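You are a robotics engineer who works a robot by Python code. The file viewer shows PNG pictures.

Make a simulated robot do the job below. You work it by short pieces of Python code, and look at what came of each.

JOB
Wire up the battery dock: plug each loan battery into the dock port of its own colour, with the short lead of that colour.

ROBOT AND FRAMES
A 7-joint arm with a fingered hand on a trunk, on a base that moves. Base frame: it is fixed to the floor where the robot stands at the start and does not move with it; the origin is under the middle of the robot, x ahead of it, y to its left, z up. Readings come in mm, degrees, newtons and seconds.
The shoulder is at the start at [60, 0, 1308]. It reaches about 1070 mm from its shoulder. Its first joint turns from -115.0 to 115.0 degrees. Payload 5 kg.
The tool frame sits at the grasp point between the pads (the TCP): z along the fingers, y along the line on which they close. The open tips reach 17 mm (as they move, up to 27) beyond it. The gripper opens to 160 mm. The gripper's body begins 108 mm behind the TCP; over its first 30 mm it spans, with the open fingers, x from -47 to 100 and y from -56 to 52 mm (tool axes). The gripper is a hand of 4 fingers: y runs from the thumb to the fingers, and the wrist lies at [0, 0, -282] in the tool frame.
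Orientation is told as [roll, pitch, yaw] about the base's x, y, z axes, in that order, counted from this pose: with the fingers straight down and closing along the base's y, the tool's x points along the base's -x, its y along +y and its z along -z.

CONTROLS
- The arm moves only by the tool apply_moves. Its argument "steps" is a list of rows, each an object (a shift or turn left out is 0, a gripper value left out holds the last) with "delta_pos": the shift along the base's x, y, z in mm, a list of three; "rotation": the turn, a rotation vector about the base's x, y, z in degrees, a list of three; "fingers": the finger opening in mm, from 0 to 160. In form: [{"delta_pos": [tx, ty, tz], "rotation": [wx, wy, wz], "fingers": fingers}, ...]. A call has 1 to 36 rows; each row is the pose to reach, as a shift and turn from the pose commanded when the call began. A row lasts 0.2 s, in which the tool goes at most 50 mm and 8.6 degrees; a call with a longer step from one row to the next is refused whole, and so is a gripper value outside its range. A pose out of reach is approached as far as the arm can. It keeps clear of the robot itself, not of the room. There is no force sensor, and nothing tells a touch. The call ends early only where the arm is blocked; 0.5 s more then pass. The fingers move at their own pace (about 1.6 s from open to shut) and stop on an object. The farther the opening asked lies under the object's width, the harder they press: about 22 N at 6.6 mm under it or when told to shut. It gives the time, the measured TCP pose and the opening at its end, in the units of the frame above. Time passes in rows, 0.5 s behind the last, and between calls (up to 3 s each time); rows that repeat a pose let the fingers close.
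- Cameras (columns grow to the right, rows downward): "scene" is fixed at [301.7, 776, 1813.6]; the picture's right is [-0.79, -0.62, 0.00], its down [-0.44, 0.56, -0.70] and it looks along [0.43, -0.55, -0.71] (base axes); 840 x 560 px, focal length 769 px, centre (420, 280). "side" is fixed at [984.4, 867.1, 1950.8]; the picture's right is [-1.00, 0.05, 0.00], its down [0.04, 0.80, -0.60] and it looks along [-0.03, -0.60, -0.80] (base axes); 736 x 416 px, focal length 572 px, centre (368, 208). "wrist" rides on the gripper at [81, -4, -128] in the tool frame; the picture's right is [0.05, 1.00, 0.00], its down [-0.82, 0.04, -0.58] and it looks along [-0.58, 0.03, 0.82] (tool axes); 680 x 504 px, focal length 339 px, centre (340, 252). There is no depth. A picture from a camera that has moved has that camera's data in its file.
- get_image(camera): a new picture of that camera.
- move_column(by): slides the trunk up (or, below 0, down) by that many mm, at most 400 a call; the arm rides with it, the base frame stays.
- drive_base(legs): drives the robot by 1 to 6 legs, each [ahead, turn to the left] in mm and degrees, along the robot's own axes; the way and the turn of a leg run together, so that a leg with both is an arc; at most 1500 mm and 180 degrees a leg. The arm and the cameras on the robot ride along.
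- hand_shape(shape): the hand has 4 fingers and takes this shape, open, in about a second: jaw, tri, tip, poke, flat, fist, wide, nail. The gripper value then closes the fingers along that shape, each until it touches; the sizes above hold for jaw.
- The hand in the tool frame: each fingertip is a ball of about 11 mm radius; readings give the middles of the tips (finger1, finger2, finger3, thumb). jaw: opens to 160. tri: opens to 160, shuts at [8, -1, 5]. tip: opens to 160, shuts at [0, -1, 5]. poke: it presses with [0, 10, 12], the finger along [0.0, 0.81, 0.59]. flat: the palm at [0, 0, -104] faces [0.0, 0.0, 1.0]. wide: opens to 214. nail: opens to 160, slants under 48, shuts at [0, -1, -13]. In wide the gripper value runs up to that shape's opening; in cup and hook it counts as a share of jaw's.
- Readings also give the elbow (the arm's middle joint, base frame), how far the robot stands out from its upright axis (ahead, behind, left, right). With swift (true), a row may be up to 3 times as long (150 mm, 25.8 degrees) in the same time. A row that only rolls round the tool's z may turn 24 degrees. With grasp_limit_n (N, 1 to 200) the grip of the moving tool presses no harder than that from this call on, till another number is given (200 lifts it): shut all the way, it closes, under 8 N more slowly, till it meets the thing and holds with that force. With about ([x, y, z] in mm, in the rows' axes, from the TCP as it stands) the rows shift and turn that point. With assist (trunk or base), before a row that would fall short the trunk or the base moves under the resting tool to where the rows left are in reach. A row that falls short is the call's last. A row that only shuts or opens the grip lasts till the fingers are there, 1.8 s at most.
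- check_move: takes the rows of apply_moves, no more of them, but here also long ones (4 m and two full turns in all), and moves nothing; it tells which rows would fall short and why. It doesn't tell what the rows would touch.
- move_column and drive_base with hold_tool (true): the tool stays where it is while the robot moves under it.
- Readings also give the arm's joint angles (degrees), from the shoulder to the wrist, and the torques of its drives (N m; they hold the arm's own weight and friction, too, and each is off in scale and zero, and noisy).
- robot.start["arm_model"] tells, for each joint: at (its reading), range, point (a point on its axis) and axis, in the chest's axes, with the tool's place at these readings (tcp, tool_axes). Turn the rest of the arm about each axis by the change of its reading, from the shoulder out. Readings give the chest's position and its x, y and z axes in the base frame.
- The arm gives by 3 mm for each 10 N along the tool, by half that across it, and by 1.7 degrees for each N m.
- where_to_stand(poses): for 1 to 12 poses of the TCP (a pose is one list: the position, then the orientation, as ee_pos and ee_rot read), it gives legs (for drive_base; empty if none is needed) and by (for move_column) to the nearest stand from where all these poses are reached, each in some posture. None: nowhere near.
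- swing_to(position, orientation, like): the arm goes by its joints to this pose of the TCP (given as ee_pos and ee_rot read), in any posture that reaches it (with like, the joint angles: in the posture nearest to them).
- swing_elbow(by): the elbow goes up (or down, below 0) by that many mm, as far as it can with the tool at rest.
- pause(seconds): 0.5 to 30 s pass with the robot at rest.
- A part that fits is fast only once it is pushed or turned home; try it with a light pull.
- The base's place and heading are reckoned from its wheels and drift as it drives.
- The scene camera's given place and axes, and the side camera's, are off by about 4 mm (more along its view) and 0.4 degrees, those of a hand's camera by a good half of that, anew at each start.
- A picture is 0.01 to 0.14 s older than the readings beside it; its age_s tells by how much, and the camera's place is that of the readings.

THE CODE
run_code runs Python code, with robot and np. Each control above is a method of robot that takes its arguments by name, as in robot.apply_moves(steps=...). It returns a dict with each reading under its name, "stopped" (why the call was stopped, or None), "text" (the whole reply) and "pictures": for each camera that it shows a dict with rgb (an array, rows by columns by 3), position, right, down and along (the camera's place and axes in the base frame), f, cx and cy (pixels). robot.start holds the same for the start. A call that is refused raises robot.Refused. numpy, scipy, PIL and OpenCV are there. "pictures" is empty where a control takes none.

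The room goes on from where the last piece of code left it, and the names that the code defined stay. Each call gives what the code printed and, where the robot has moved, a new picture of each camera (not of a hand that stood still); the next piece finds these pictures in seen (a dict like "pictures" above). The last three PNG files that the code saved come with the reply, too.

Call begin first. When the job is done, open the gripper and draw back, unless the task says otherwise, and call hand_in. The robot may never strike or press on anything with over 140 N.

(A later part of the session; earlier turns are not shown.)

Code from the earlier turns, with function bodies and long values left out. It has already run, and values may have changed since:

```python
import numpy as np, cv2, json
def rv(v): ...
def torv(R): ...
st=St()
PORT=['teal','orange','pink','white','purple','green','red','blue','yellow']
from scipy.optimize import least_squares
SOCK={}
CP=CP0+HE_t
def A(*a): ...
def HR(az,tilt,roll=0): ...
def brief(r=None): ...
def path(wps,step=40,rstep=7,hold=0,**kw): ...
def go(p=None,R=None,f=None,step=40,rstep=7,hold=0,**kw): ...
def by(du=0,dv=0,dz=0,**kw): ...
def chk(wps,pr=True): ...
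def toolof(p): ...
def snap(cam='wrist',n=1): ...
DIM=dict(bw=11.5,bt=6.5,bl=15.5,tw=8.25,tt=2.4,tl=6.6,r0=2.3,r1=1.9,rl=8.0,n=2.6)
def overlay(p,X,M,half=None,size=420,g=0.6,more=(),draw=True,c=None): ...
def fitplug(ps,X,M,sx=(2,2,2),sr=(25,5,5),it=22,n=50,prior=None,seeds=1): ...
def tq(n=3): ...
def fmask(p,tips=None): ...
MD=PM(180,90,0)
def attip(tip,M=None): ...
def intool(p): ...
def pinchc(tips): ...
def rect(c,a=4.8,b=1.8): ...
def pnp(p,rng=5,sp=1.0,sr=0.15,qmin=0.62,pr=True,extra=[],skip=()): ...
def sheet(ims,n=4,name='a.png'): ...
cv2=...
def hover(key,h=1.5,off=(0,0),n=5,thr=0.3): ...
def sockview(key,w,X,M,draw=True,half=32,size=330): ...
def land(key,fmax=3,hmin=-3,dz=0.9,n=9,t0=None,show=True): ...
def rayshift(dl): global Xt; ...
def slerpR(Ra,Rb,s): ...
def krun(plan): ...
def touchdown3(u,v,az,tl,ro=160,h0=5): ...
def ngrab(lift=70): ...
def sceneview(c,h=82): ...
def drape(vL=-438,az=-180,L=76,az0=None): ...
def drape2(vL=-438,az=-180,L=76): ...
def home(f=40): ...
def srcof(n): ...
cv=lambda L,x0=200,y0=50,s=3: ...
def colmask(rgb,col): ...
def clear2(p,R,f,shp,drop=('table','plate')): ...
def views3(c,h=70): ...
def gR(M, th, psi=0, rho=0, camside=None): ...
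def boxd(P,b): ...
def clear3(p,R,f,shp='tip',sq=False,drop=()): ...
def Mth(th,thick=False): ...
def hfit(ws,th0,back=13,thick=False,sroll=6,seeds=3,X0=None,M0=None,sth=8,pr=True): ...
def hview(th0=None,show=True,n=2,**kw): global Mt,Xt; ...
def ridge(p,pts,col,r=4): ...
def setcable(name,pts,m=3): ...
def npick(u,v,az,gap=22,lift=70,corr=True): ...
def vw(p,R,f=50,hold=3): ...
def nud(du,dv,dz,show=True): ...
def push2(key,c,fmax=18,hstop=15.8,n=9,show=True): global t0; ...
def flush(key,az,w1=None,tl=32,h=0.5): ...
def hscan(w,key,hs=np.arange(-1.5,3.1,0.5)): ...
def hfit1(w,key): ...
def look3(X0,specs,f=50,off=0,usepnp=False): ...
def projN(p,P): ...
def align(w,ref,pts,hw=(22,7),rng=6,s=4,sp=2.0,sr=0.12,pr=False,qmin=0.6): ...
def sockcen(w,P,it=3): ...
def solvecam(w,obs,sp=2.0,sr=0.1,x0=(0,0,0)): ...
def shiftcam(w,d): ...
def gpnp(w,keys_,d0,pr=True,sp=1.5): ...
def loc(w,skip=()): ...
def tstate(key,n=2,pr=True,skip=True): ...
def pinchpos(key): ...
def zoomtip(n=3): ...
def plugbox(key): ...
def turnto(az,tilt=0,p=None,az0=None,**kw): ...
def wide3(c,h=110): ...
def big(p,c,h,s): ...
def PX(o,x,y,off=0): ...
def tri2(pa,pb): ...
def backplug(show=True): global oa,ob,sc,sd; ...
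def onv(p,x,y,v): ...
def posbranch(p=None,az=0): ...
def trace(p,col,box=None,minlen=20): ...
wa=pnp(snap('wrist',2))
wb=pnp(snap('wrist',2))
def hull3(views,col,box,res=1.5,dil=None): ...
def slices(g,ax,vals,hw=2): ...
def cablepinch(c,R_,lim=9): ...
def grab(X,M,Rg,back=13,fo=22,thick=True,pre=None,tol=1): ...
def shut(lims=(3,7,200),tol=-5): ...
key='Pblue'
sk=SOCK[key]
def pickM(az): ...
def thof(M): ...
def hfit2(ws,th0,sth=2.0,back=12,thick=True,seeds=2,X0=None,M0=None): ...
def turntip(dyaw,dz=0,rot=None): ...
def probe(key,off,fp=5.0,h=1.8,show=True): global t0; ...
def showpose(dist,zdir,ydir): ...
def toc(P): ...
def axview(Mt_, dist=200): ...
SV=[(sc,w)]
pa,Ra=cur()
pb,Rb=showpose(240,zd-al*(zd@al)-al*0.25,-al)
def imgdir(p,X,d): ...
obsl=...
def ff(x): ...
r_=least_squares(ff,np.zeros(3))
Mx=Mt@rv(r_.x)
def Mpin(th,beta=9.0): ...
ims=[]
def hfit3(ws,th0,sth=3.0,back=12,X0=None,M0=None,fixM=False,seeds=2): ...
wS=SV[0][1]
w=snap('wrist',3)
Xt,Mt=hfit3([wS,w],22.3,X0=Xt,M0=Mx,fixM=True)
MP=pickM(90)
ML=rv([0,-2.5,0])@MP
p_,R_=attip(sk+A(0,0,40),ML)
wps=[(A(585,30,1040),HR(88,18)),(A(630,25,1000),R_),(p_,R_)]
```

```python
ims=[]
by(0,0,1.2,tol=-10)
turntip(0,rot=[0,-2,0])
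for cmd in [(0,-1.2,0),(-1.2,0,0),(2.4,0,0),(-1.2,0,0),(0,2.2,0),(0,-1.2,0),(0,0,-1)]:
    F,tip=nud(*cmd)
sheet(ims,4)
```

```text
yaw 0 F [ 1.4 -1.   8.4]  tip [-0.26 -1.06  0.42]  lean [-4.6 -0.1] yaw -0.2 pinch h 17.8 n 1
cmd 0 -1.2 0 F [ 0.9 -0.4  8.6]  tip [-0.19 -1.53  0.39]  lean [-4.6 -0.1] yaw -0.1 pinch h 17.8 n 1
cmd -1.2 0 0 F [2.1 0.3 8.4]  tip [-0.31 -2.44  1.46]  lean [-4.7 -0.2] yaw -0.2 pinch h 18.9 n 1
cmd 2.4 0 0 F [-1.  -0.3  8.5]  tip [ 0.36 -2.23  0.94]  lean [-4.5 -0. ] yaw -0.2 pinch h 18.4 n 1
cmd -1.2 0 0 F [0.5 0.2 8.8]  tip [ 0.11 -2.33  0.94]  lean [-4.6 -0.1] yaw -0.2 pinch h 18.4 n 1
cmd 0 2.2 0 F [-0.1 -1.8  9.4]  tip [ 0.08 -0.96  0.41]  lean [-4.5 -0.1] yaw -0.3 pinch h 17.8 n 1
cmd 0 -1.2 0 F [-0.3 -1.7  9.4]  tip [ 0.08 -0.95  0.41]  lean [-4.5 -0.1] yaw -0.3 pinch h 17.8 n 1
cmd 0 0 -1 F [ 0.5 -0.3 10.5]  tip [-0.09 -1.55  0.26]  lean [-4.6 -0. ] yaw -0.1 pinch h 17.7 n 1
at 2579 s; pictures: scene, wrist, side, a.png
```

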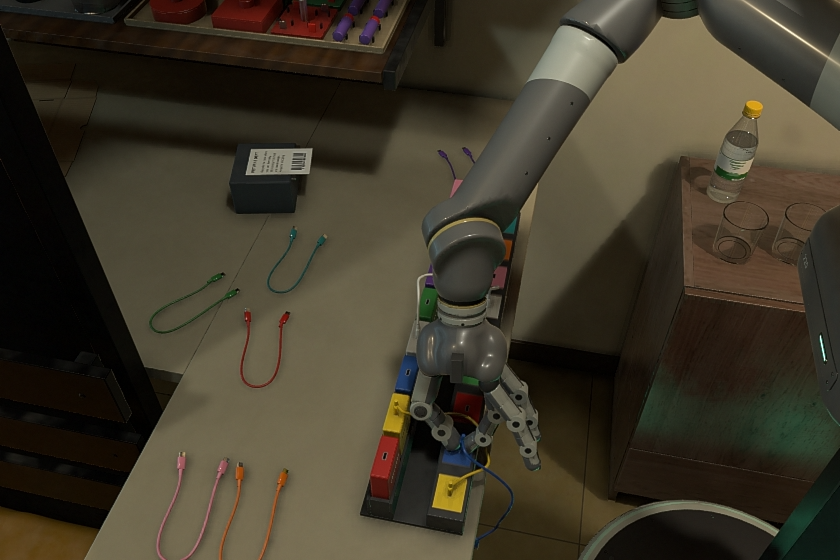

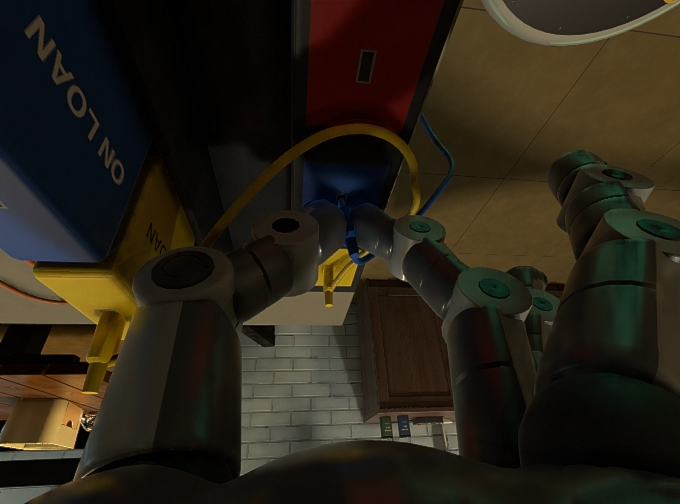

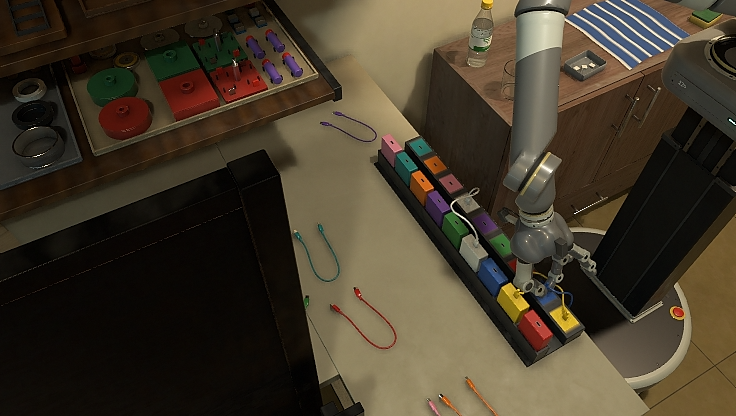

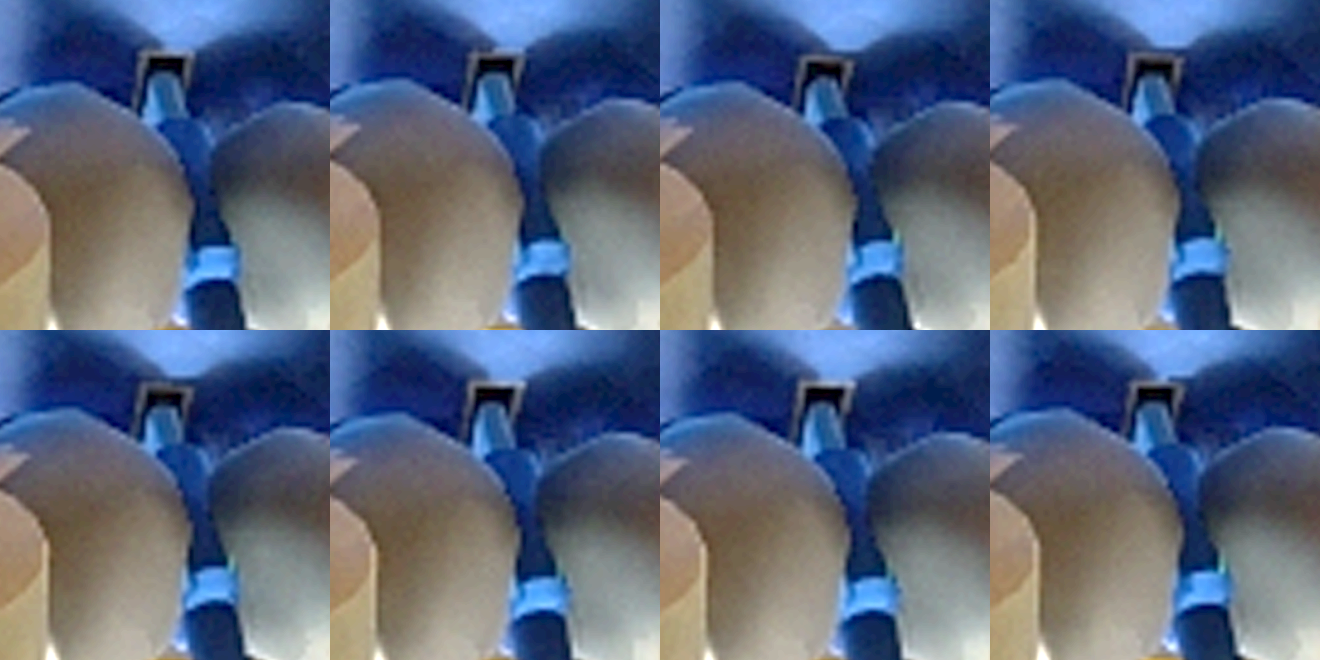

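```python
ims=[]
by(0,0,12,tol=-10,hold=2)
w=snap('wrist',4); fmask(w); print(st.r['finger_gap'],w['tips'])
Xt2,Mt2=hfit3([w],22.3,sth=4,X0=Xt,M0=Mt)
ims.append(overlay(intool(w),Xt,Mt,size=500,half=35,c=(343,222)))
ims.append(overlay(intool(w),Xt2,Mt2,size=500,half=35,c=(343,222)))
ims.append(overlay(intool(wS),Xt,Mt,size=500,half=35,c=(343,222)))
sheet(ims,3)
```

```text
0.1 [[ 29.9  94.5   4.2]
 [  0.1  11.6   6.8]
 [-29.7  94.6   5.3]
 [  0.7 -10.8   3.1]]
  hfit 0.410 th 21.7 side -10.4 roll -3.7 pinch in plug [-10.2  -0.1  -0.6] tip [ 6.6 -2.4 20.8]
at 2581 s; pictures: scene, wrist, side, a.png
```

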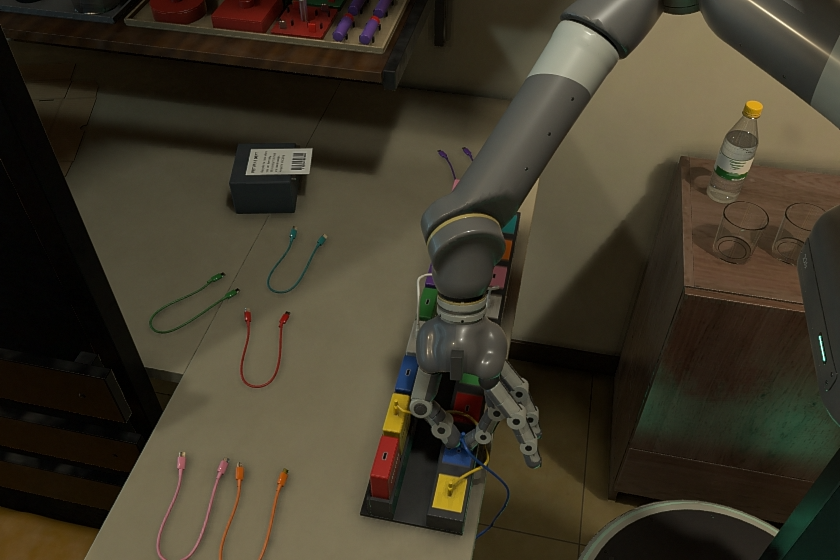

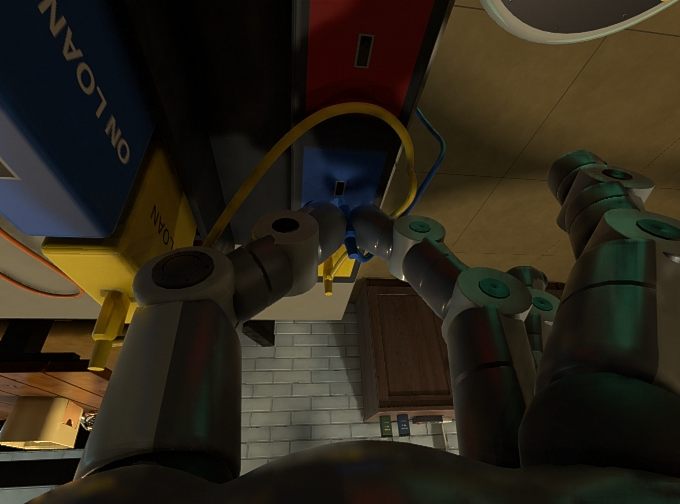

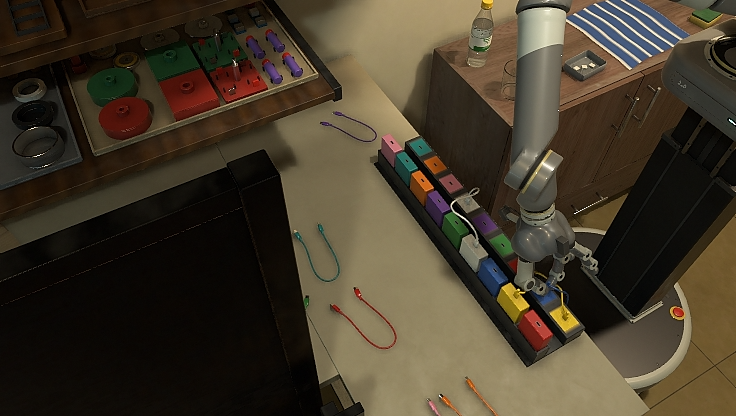

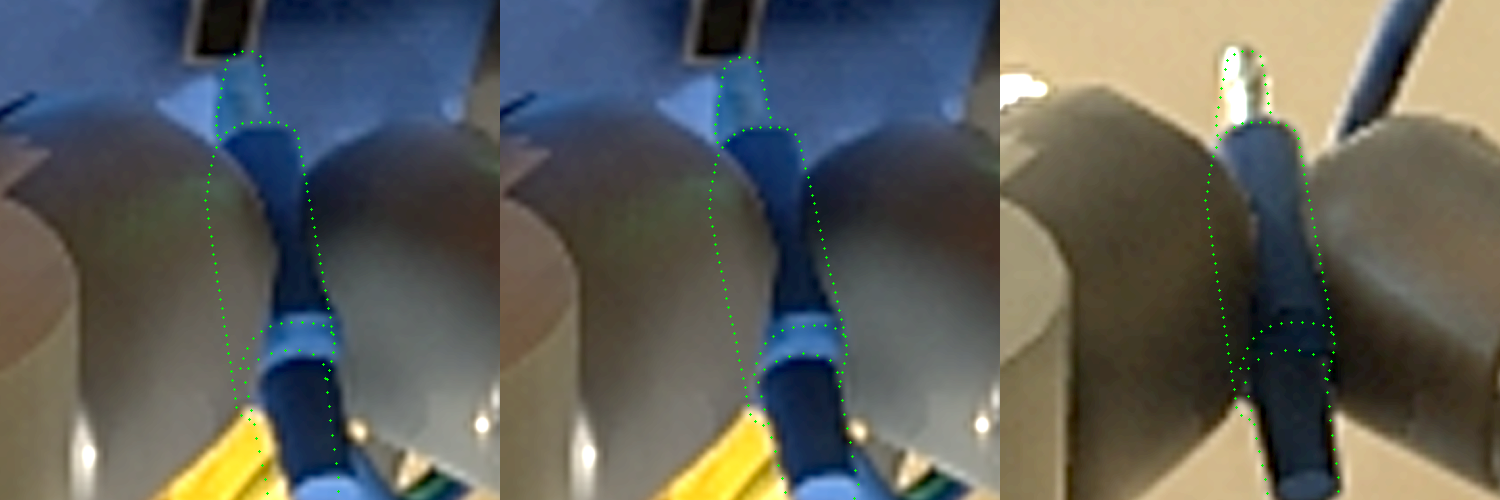

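```python
HUE={'yellow':26,'blue':110,'red':179,'green':64,'purple':137,'pink':172,'orange':11,'teal':88}
def chroma(im):
    im=np.asarray(im).astype(np.float32); return im
def tile_edges(w,keys_,hu,hv,rng=3.0,step=3.0):
    im=cv2.GaussianBlur(np.asarray(w['rgb']).astype(np.float32),(0,0),0.6); out=[]
    ts=np.arange(-rng-2,rng+2.01,0.25)
    for k in keys_:
        c=SOCK[k]; col_=k[1:]
        if col_=='white': continue
        for (n,t,hn,ht) in ((A(1,0,0),A(0,1,0),hu,hv),(A(-1,0,0),A(0,1,0),hu,hv),(A(0,1,0),A(1,0,0),hv,hu),(A(0,-1,0),A(1,0,0),hv,hu)):
            for s in np.arange(-ht+3,ht-2.9,step):
                P=c+n*hn+t*s
                if (P-w['position'])@w['along']<40: continue
                p=projN(w,P)
                if not(8<p[0]<672 and 8<p[1]<430): continue
                tt=projN(w,P+t)-p; tt/=np.linalg.norm(tt); nn=A(-tt[1],tt[0]); dn=(projN(w,P+n)-p)@nn
                if abs(dn)<0.5: continue
                nn*=np.sign(dn)
                xy=(p+ts[:,None]*nn).astype(np.float32); prof=cv2.remap(im,xy[:,0:1],xy[:,1:2],cv2.INTER_LINEAR)[:,0]
                a=prof[:4].mean(0); b=prof[-4:].mean(0)
                hsv=cv2.cvtColor(np.uint8([[np.clip(a,0,255)]]),cv2.COLOR_RGB2HSV)[0,0]
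                dh=abs((int(hsv[0])-HUE[col_]+90)%180-90)
                if dh>14 or hsv[1]<60: continue
                sa=(a.max()-a.min()); d=a-a.mean(); d/=np.linalg.norm(d)+1e-6
                f_=prof@d; fa,fb=f_[:4].mean(),f_[-4:].mean()
                if fa-fb<10 or fb>0.45*fa: continue
                cr=np.where((f_[:-1]-(fa+fb)/2)*(f_[1:]-(fa+fb)/2)<=0)[0]
                if len(cr)!=1: continue
                i=cr[0]; t0_=ts[i]+0.25*(f_[i]-(fa+fb)/2)/(f_[i]-f_[i+1]+1e-9)
                if abs(t0_)>rng: continue
                out.append((P,p+t0_*nn,nn,t0_/abs(dn),k,tuple(n[:2])))
    return out
for ww in (wa,wb):
    ed=tile_edges(ww,['P'+c for c in PORT],22.5,22.5,rng=6)
    import collections
    dd=collections.defaultdict(list)
    for e in ed: dd[(e[4],e[5])].append(e[3])
    print({k:(round(float(np.median(v)),1),len(v)) for k,v in dd.items()})
```

```text
{('Pteal', (np.float64(1.0), np.float64(0.0))): (-3.6, 14), ('Pteal', (np.float64(-1.0), np.float64(0.0))): (-4.4, 14), ('Pteal', (np.float64(0.0), np.float64(1.0))): (1.7, 13), ('Pteal', (np.float64(0.0), np.float64(-1.0))): (0.8, 13), ('Porange', (np.float64(1.0), np.float64(0.0))): (-3.2, 13), ('Porange', (np.float64(-1.0), np.float64(0.0))): (-4.5, 13), ('Porange', (np.float64(0.0), np.float64(1.0))): (2.2, 14), ('Porange', (np.float64(0.0), np.float64(-1.0))): (1.2, 13), ('Ppink', (np.float64(1.0), np.float64(0.0))): (-3.1, 14), ('Ppink', (np.float64(-1.0), np.float64(0.0))): (-4.4, 14), ('Ppink', (np.float64(0.0), np.float64(1.0))): (2.0, 13), ('Ppink', (np.float64(0.0), np.float64(-1.0))): (1.3, 13), ('Ppurple', (np.float64(1.0), np.float64(0.0))): (-3.5, 11), ('Ppurple', (np.float64(-1.0), np.float64(0.0))): (-4.0, 12), ('Ppurple', (np.float64(0.0), np.float64(1.0))): (1.2, 13), ('Ppurple',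 (np.float64(0.0), np.float64(-1.0))): (0.8, 12), ('Pgreen', (np.float64(1.0), np.float64(0.0))): (-3.4, 5), ('Pgreen', (np.float64(-1.0), np.float64(0.0))): (-4.6, 13), ('Pgreen', (np.float64(0.0), np.float64(-1.0))): (1.4, 12)}
{('Pteal', (np.float64(1.0), np.float64(0.0))): (-4.0, 3), ('Pteal', (np.float64(-1.0), np.float64(0.0))): (-3.9, 7), ('Pteal', (np.float64(0.0), np.float64(1.0))): (1.8, 13), ('Porange', (np.float64(1.0), np.float64(0.0))): (-3.6, 13), ('Porange', (np.float64(-1.0), np.float64(0.0))): (-4.0, 14), ('Porange', (np.float64(0.0), np.float64(1.0))): (2.4, 14), ('Porange', (np.float64(0.0), np.float64(-1.0))): (-3.7, 11), ('Ppink', (np.float64(1.0), np.float64(0.0))): (-3.5, 14), ('Ppink', (np.float64(-1.0), np.float64(0.0))): (-4.0, 14), ('Ppink', (np.float64(0.0), np.float64(1.0))): (2.2, 13), ('Ppink', (np.float64(0.0), np.float64(-1.0))): (1.1, 13), ('Ppurple', (np.float64(-1.0), np.float64(0.0))): (-3.8, 2)}
at 2581 s; pictures: none, as the robot has not moved
```

```python
PK=['P'+c for c in PORT]
def tpnp(w,keys_=None,sp=1.5,sr=0.15,pr=False,x0=None):
    keys_=PK if keys_ is None else keys_
    def mk(x):
        q=dict(w); Rr=rv(x[3:]); q['position']=w['position']+x[:3]
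        for k in ('right','down','along'): q[k]=Rr@w[k]
        return q
    x=np.zeros(6) if x0 is None else np.r_[x0,0,0,0].astype(float); xp=x.copy()
    for rng in (6,2.5):
        ed=tile_edges(mk(x),keys_,18.7,24.1,rng=rng)
        if len(ed)<8: q=dict(w); q['good']=0; return q
        P=np.array([e[0] for e in ed]); o=np.array([e[1] for e in ed]); nn=np.array([e[2] for e in ed])
        ff=lambda x: np.r_[((projN(mk(x),P)-o)*nn).sum(1)/0.5,(x[:3]-xp[:3])/sp,x[3:]/sr]
        x=least_squares(ff,x,loss='cauchy').x
    q=mk(x); q['good']=len(ed); q['dx']=x
    if pr: print('tpnp',np.round(x,2),len(ed),'rms',np.round(np.median(np.abs(ff(x)[:-6]))*0.5,2))
    return q
ims=[]
w=snap('wrist',4); q1=tpnp(w,pr=True); q2=pnp(w)
for k in ('Pblue','Pred'):
    for q in (q1,q2): ims.append(overlay(q,SOCK[k],MD,half=20,size=330,more=[(rect(SOCK[k]),(255,0,0)),(rect(SOCK[k],5.6,2.4),(255,255,0))],draw=False,c=projN(q,SOCK[k])))
sheet(ims,4)
```

```text
tpnp [ 1.54  0.11 -1.02  0.06 -0.04 -0.02] 73 rms 0.09
pnp [ 1.88  0.07 -0.14 -0.   -0.05 -0.02] n 1 good 1 med 0.01
at 2581 s; pictures: a.png
```

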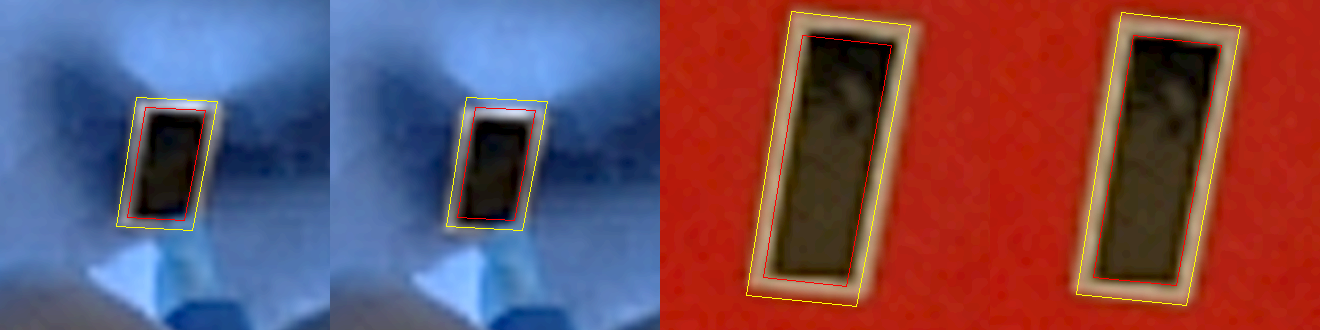

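```python
_te=tile_edges
def tile_edges(w,keys_,hu,hv,rng=3.0,step=3.0):
    q=dict(w); q['cx']=w['cx']-0.8; q['cy']=w['cy']-0.5
    return [(P,o+A(0.8,0.5),nn,d,k,n) for P,o,nn,d,k,n in _te(q,keys_,hu,hv,rng,step)]
q1=tpnp(w,pr=True)
def LOC(w,skip): return tpnp(w)
Xt,Mt=Xt2,Mt2
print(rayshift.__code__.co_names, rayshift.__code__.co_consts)
ims=[]
MP=pickM(90); ML=rv([0,-5,0])@MP
print(clear3(*attip(sk+A(0,0,-2),ML),0,sq=True,drop=('bar',)))
go(*attip(sk+A(-5,0,6),ML),tol=-3,hold=2)
w,Xa,Ma,tip=hover(key,h=2,off=(-4,0),thr=1.0)
t0=tq(3)
for i in range(6):
    F,tip=nud(0,0,-0.8,show=False)
    if F[2]>2.5: break
w,Xa,Ma,tip=tstate(key)
ims+=[sockview(key,w,Xa,Ma,True,size=400,half=28)]
sheet(ims,3)
```

```text
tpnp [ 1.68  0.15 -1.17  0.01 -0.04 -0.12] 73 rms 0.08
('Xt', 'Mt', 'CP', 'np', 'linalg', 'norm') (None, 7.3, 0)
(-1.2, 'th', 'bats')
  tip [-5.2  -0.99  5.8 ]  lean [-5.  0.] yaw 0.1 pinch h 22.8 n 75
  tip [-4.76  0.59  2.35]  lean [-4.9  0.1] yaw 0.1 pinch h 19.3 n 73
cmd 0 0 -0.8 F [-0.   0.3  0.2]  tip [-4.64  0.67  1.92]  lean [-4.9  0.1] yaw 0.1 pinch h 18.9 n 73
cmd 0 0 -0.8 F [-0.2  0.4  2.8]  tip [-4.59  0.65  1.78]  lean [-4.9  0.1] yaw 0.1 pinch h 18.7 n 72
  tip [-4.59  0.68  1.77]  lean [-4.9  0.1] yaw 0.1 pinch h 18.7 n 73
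at 2588 s; pictures: scene, wrist, side, a.png
```

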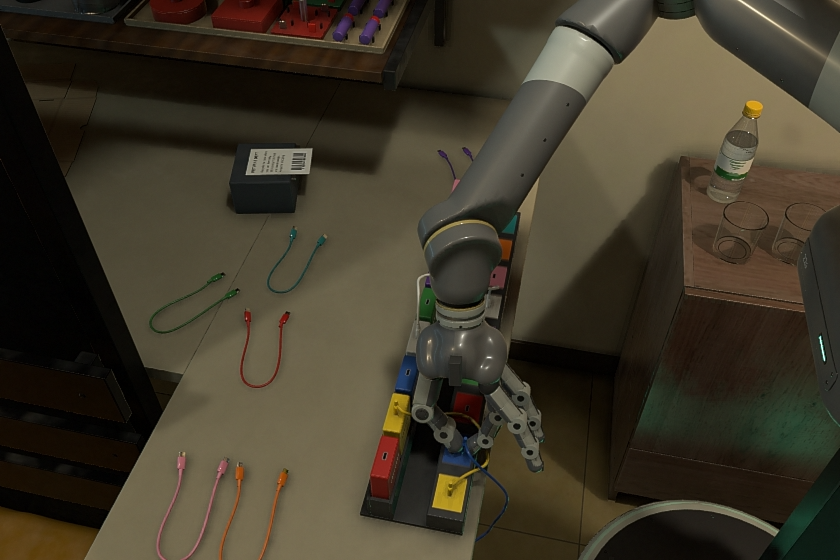

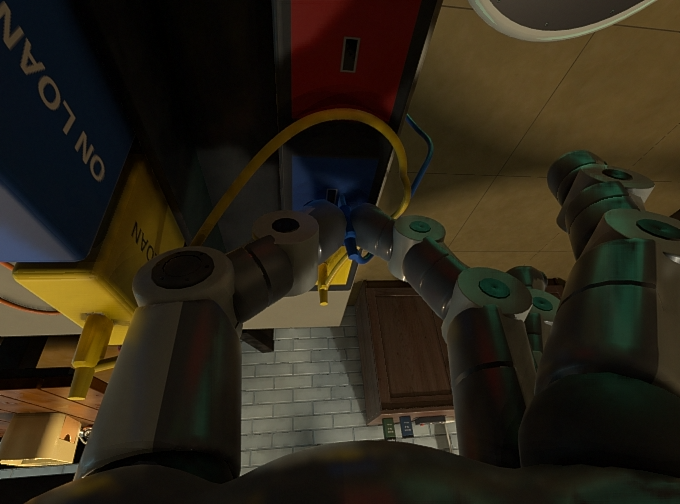

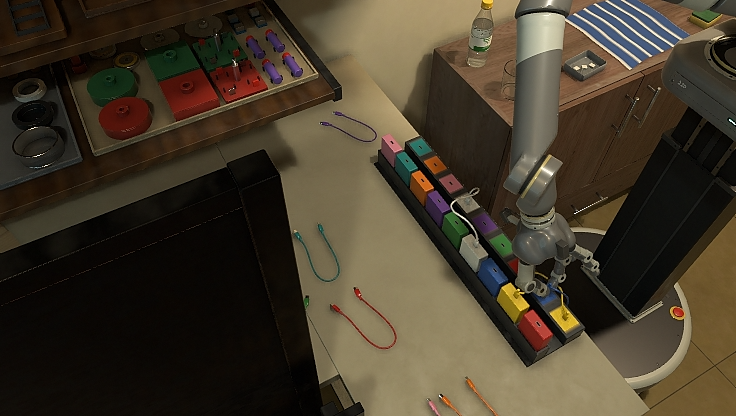

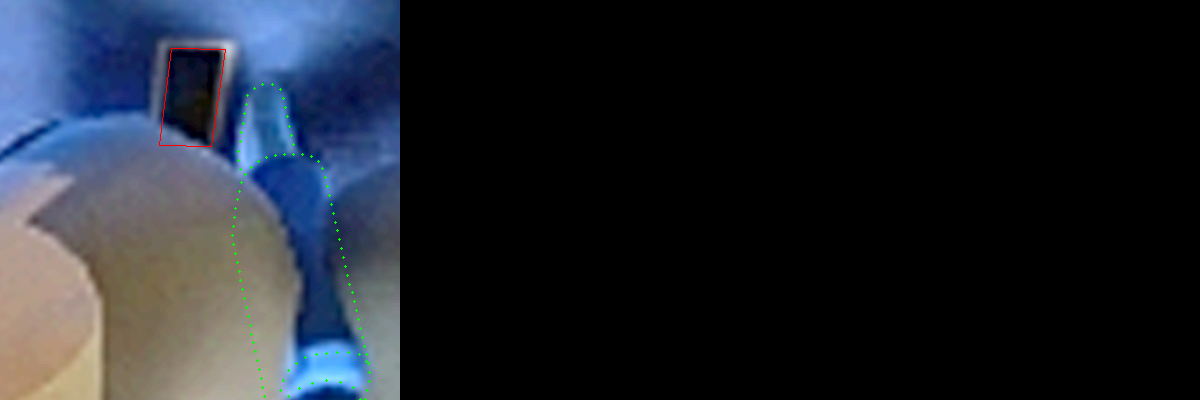

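```python
ims=[]
def touchfix(w,tip,h0=-0.05):
    global Xt
    tp,tR=toolof(w); T=Xt+7.3*Mt[:,0]; r=(T-CP)/np.linalg.norm(T-CP); dl=(h0-tip[2])/(tR@r)[2]
    Xt=Xt+r*dl; pc=pinchc(w['tips']); print('rayshift %.2f'%dl,'pinch in plug',np.round(Mt.T@(A(pc[0],pc[1],0.5*pc[2]+2.4)-Xt),1))
touchfix(w,tip,-0.1)
by(0,0,4,tol=-10,hold=1)
F,tip=probe(key,(0,0),fp=4.5)
w,Xa,Ma,tip=tstate(key); ims.append(sockview(key,w,Xa,Ma,True))
for i in range(2):
    F,tip=nud(0,0,-1.1)
sheet(ims,4)
```

```text
rayshift 2.80 pinch in plug [-12.   -2.1  -0.1]
probe (0, 0) F [-0.3  0.2  4.9] tip [ 0.14  0.64 -0.72]
  tip [ 0.13  0.68 -0.75]  lean [-4.9  0. ] yaw 0.1 pinch h 18.1 n 78
cmd 0 0 -1.1 F [1.2 0.6 7.4]  tip [ 0.02  0.55 -0.82]  lean [-5.1 -0. ] yaw 0.1 pinch h 18.0 n 78
cmd 0 0 -1.1 F [-0.2  0.4 10. ]  tip [ 0.3   0.64 -1.02]  lean [-5.1 -0. ] yaw 0.1 pinch h 17.8 n 80
at 2605 s; pictures: scene, wrist, side, a.png
```

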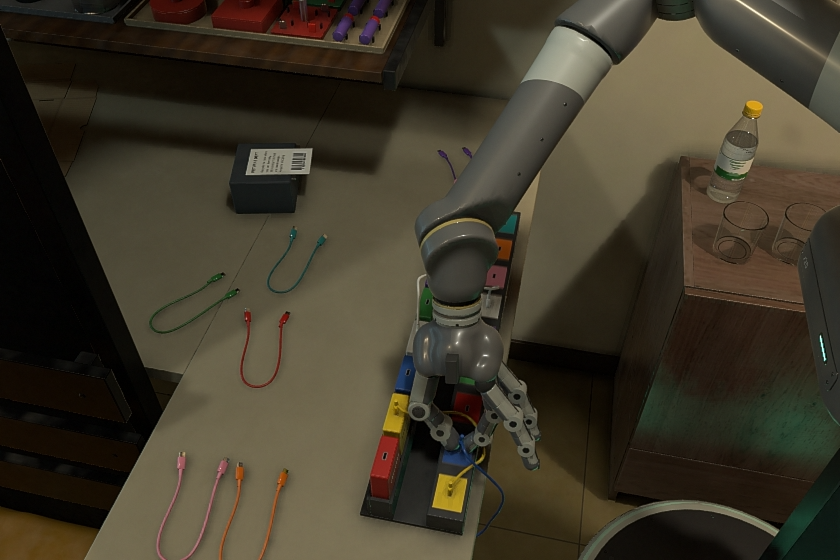

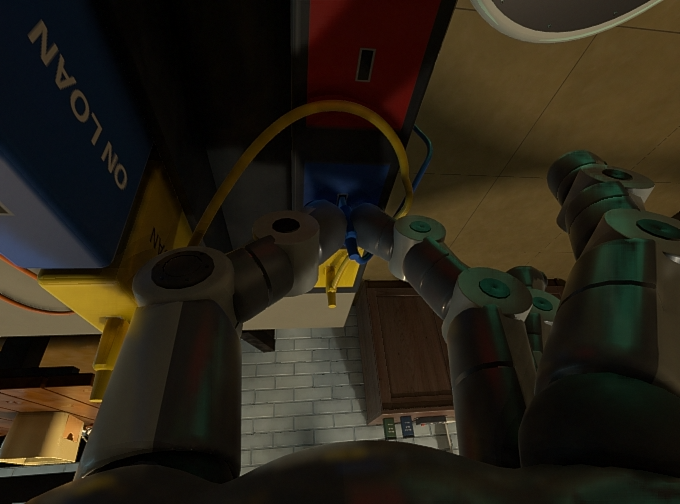

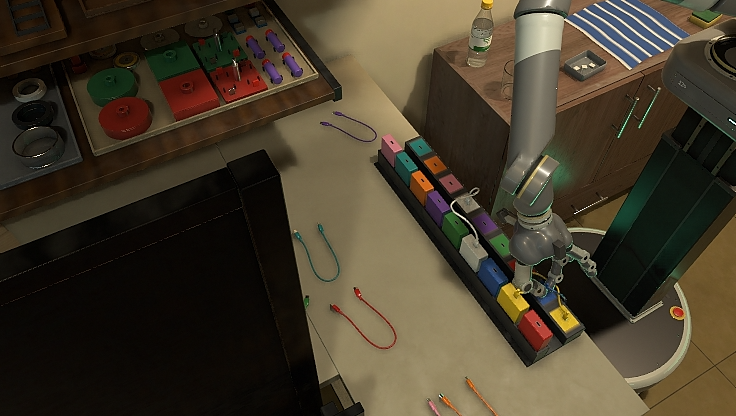

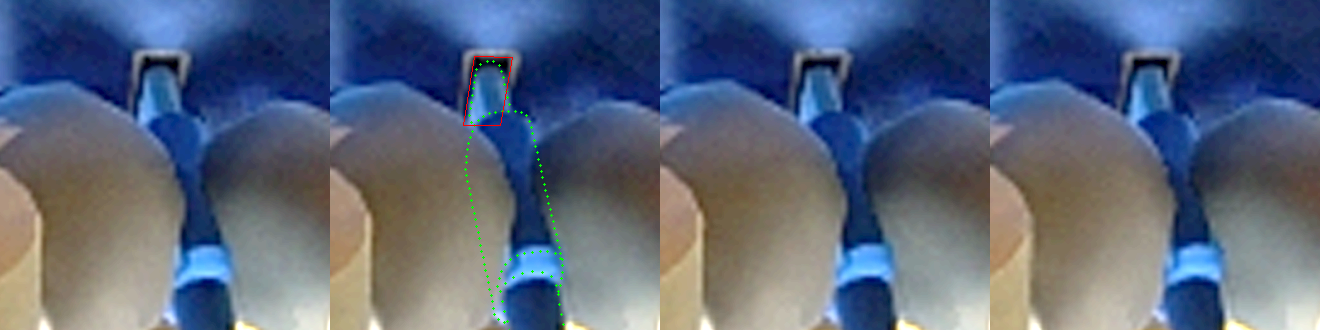

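```python
ims=[]
for cmd in [(0,0,2.8),(0,-1.2,0),(0,-0.8,0),(0,0,-1.0)]:
    F,tip=nud(*cmd)
sheet(ims,4)
```

```text
cmd 0 0 2.8 F [1.4 0.5 3. ]  tip [-0.16  0.31 -0.76]  lean [-5.   0.1] yaw 0.1 pinch h 18.1 n 81
cmd 0 -1.2 0 F [-0.1  1.8  5. ]  tip [ 0.07  0.08 -0.82]  lean [-5. -0.] yaw 0.1 pinch h 18.0 n 82
cmd 0 -0.8 0 F [1.  2.3 5.1]  tip [-0.07 -0.19 -0.8 ]  lean [-5.1 -0.1] yaw 0.1 pinch h 18.0 n 79
cmd 0 0 -1.0 F [0.7 2.4 4.9]  tip [ 0.06 -0.27 -0.87]  lean [-5.  -0.1] yaw 0.1 pinch h 18.0 n 81
at 2613 s; pictures: scene, wrist, side, a.png
```

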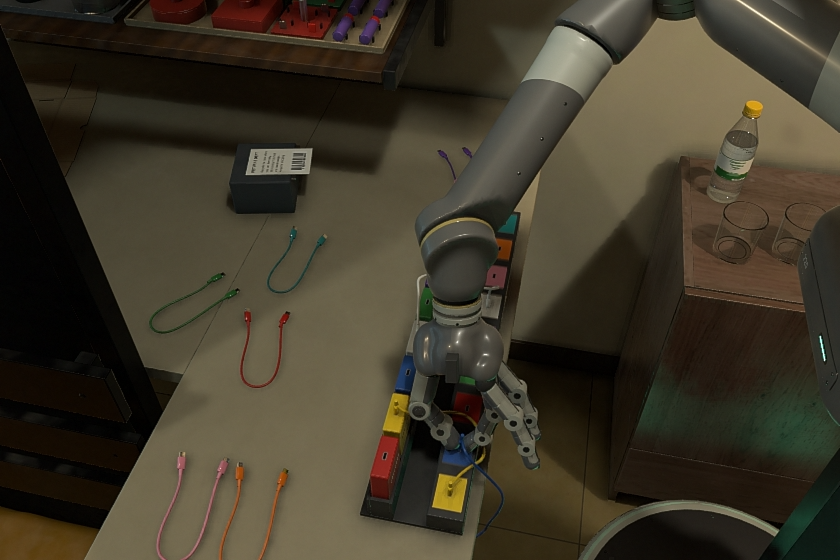

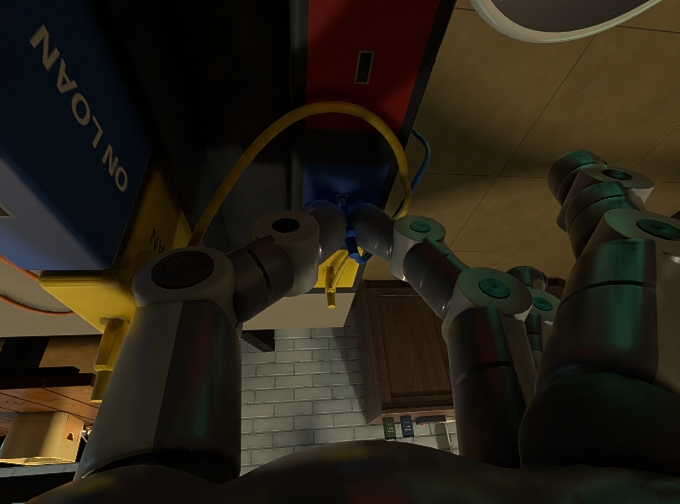

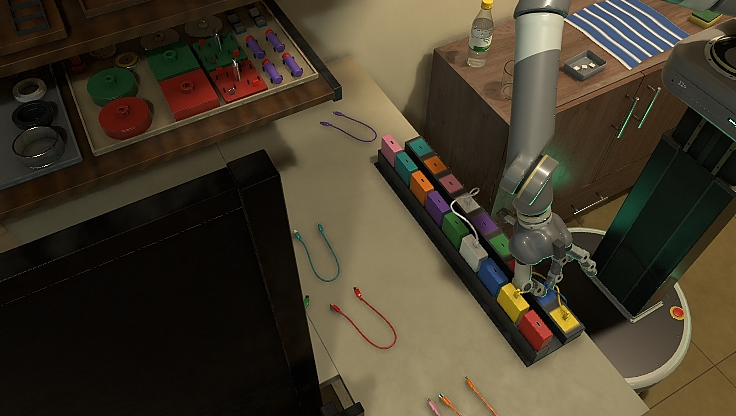

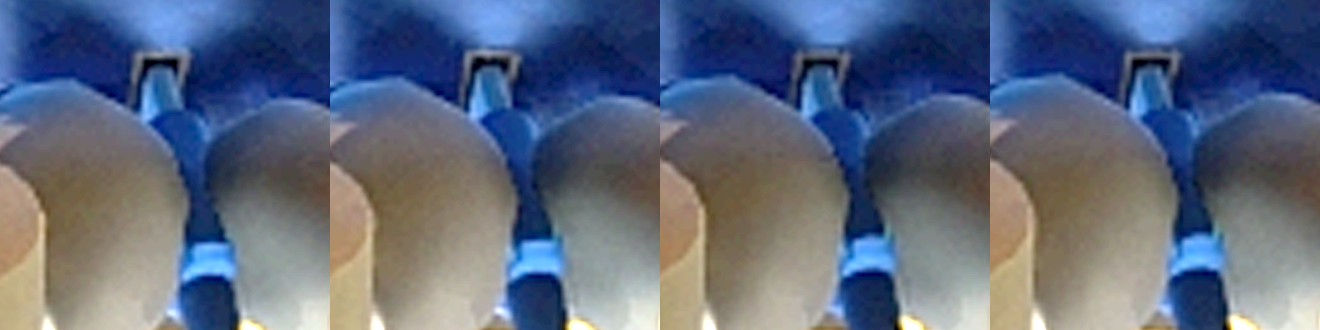

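```python
ims=[]
by(0,0,12,tol=-10,hold=1); by(-10,0,50,tol=-5)
LOC=None
key='Bblue'; sk=SOCK[key]
w=snap('wrist',3); fmask(w); print(w['tips'])
Xf,Mf=hfit3([w],22.3,sth=4,X0=Xt,M0=Mt)
Mt=Mf; T=Xf+7.3*Mf[:,0]; Xt=Xf+(T-CP)/np.linalg.norm(T-CP)*2.8
MP=pickM(90)
p_,R_=attip(sk+A(0,0,35),MP); print(clear3(p_,R_,0,sq=True),clear3(*attip(sk+A(0,0,-4),MP),0,sq=True,drop=('bats',)))
wps=[(A(690,0,1050),R_),(A(740,-40,1055),R_),(p_,R_)]
if chk(wps):
    path(wps,step=18,hold=1,tol=0); go(*attip(sk+A(0,0,8),MP),step=12,hold=2,tol=-1); brief()
    w,Xa,Ma,tip=hover(key,h=2.5,off=(0,0),thr=0.3); ims.append(sockview(key,w,Xa,Ma,True))
sheet(ims,4)
```

```text
[[ 29.9  94.5   4.2]
 [  0.1  11.6   6.8]
 [-29.7  94.6   5.3]
 [  0.7 -10.8   3.1]]
  hfit 0.468 th 23.7 side -13.1 roll -4.6 pinch in plug [-9.8 -0.2 -1. ] tip [ 6.8 -3.5 20.1]
(33.6, 'thnail', 'bats') (31.7, 'cam', 'archW3')
would fall short: row 2, 3 (row 2: joint 7 at its end (1 is at the shoulder); short by 9.0 mm and 0.0 degrees; another posture of the arm reaches the last pose; with assist the robot looks for a place from which the rows are in reach)
Traceback (most recent call last):
  File "code369", line 14, in <module>
    sheet(ims,4)
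    ~~~~~^^^^^^^
  File "code64", line 7, in sheet
    ims=list(ims)+[ims[0]*0]*((-len(ims))%n); save(np.vstack([np.hstack(ims[i:i+n]) for i in range(0,len(ims),n)]),name)
                   ~~~^^^
IndexError: list index out of range
at 2616 s; pictures: scene, wrist, side
```

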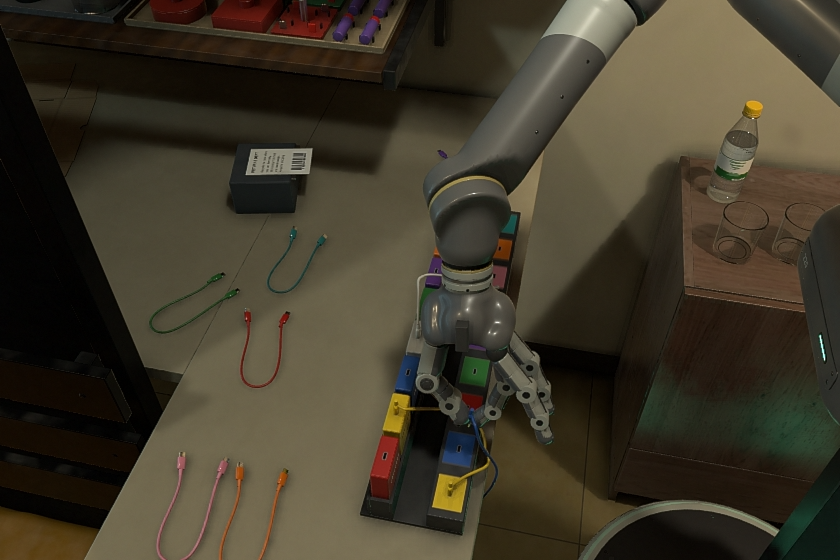

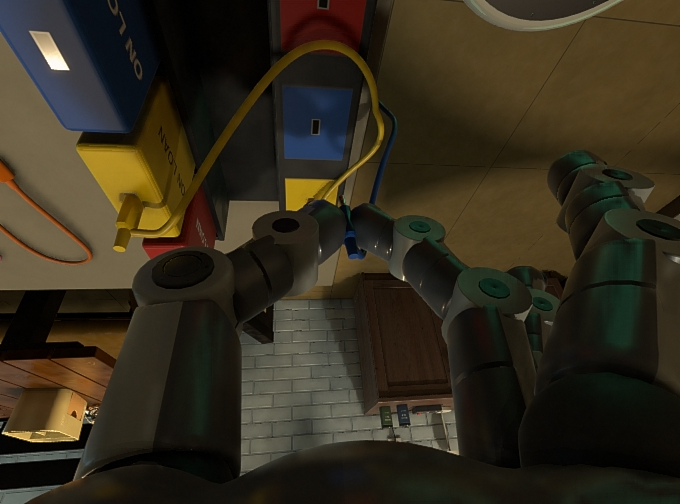

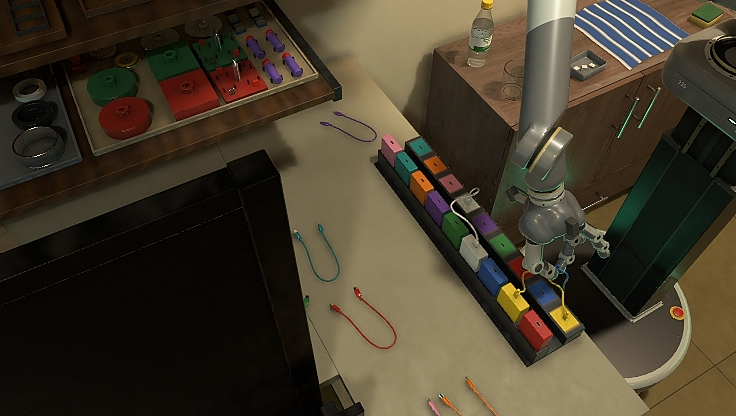

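```python
ims=[]
go(A(630,10,1100),HR(85,15),step=20); go(A(605,-20,1190),HR(80,10),step=25)
turnto(-90,tilt=15,p=A(600,-60,1190),step=25)
w=snap('wrist',4); fmask(w)
Xf,Mf=hfit3([w],22.3,sth=4,X0=Xt,M0=Mt); Mt=Mf; T=Xf+7.3*Mf[:,0]; Xt=Xf+(T-CP)/np.linalg.norm(T-CP)*2.8
ims.append(overlay(intool(w),Xt,Mt,size=330,half=35,c=(343,222)))
MP=pickM(-90)
p_,R_=attip(sk+A(0,0,35),MP); print(clear3(p_,R_,0,sq=True),clear3(*attip(sk+A(0,0,-4),MP),0,sq=True,drop=('bats',)))
wps=[(A(595,-60,1080),HR(-90,18)),(A(680,-55,1055),R_),(A(740,-50,1052),R_),(p_,R_)]
if chk(wps):
    path(wps,step=18,hold=1,tol=0); go(*attip(sk+A(0,0,8),MP),step=12,hold=2,tol=-1); brief()
    w,Xa,Ma,tip=hover(key,h=2.5,off=(0,0),thr=0.3); ims.append(sockview(key,w,Xa,Ma,True))
sheet(ims,4)
```

```text
every row is in reach
every row is in reach
  hfit 0.452 th 20.5 side -10.5 roll -3.7 pinch in plug [-10.3  -0.1  -0.8] tip [ 6.3 -2.6 21.1]
(34.7, 'thnail', 'bats') (38.7, 'thnail', 'holder')
every row is in reach
t 2633.0 at [ 768.   -46.6 1009.7] err [-1.9 -0.9 -0.3] rerr [ 0.2  0.1 -0.1] gap 0.1 q [  9  50  29 110 -89  52  59] elb [ 547. -111. 1588.] 
  tip [0.36 1.42 8.12]  lean [-0.2 -0.1] yaw -0.0 pinch h 27.1 n 7
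  tip [0.49 0.13 2.81]  lean [-0.2 -0.1] yaw -0.1 pinch h 21.8 n 8
  tip [-0.13  0.14  2.41]  lean [-0.1 -0.1] yaw -0.1 pinch h 21.4 n 9
at 2636 s; pictures: scene, wrist, side, a.png
```

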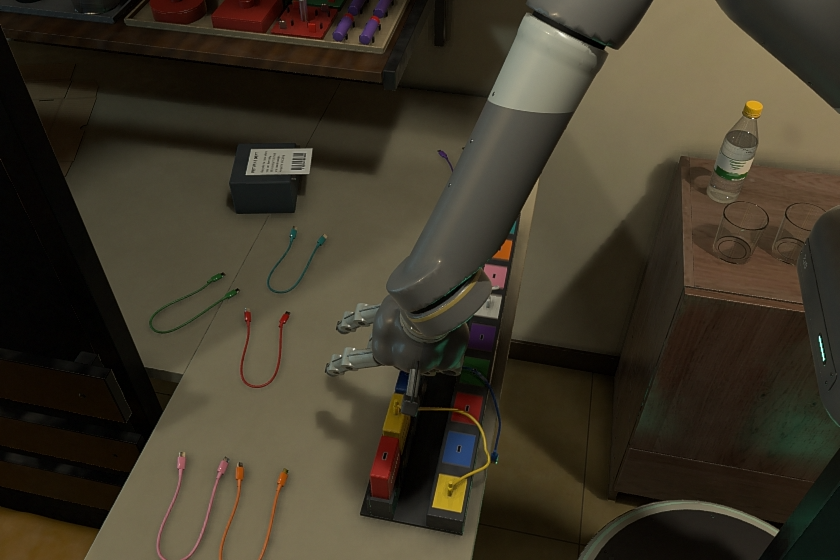

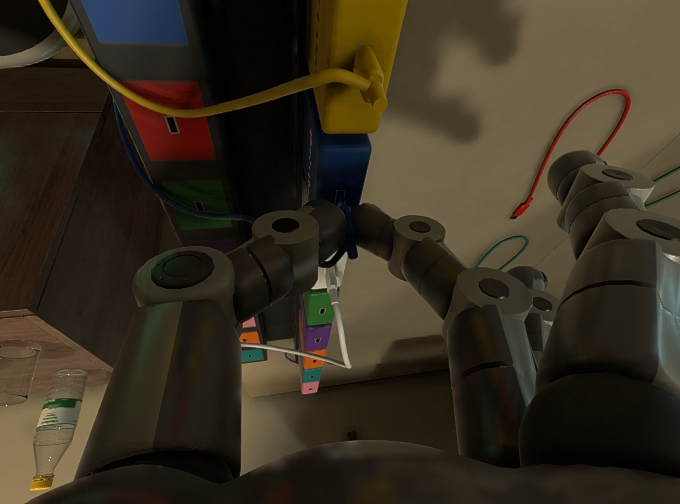

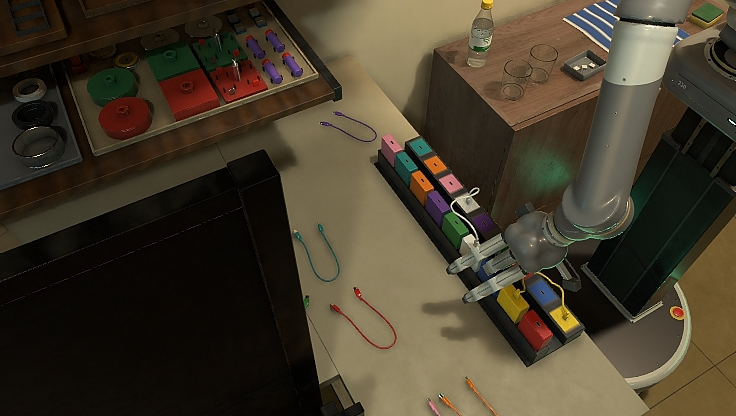

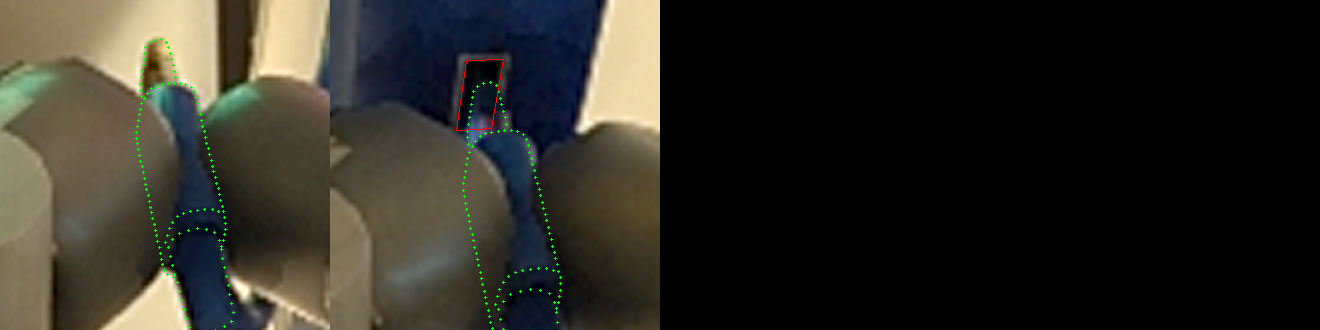

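```python
ims=[]
w,Xa,Ma,tip,F,t0=land(key,fmax=2.5,hmin=-2.5,n=6,dz=0.8,show=False); ims.append(sockview(key,w,Xa,Ma,True))
for i in range(3):
    F,tip=nud(0,0,-1.0)
sheet(ims,4)
```

```text
F [-0.3  0.1  0. ]  tip [-0.18  0.29  1.38]  lean [-0.2 -0.1] yaw -0.1 pinch h 20.3 n 8
F [-0.1  0.2  0.2]  tip [-0.17  0.29  1.4 ]  lean [-0.2 -0.1] yaw -0.1 pinch h 20.4 n 8
F [ 0.4 -0.  -0.2]  tip [-0.01  0.29  0.28]  lean [-0.1 -0.1] yaw -0.1 pinch h 19.2 n 8
F [ 0.5 -0.3  1.3]  tip [-0.02  0.4  -0.28]  lean [-0.1 -0.1] yaw -0.1 pinch h 18.7 n 9
F [ 0.3 -0.3  2. ]  tip [-0.05  0.41 -0.28]  lean [-0.1 -0.1] yaw -0.1 pinch h 18.7 n 9
F [ 0.  -0.5  3.6]  tip [-0.11  0.34 -0.42]  lean [-0.2 -0.1] yaw -0.1 pinch h 18.5 n 9
cmd 0 0 -1.0 F [ 0.2 -0.7  5.7]  tip [-0.15  0.33 -0.51]  lean [-0.2 -0. ] yaw -0.1 pinch h 18.4 n 8
cmd 0 0 -1.0 F [-0.3 -0.6  7.8]  tip [-0.31  0.29 -0.8 ]  lean [-0.2 -0. ] yaw -0.1 pinch h 18.1 n 8
cmd 0 0 -1.0 F [-0.4 -1.  10. ]  tip [-0.4   0.32 -0.93]  lean [-0.2 -0. ] yaw -0.1 pinch h 18.0 n 7
at 2651 s; pictures: scene, wrist, side, a.png
```

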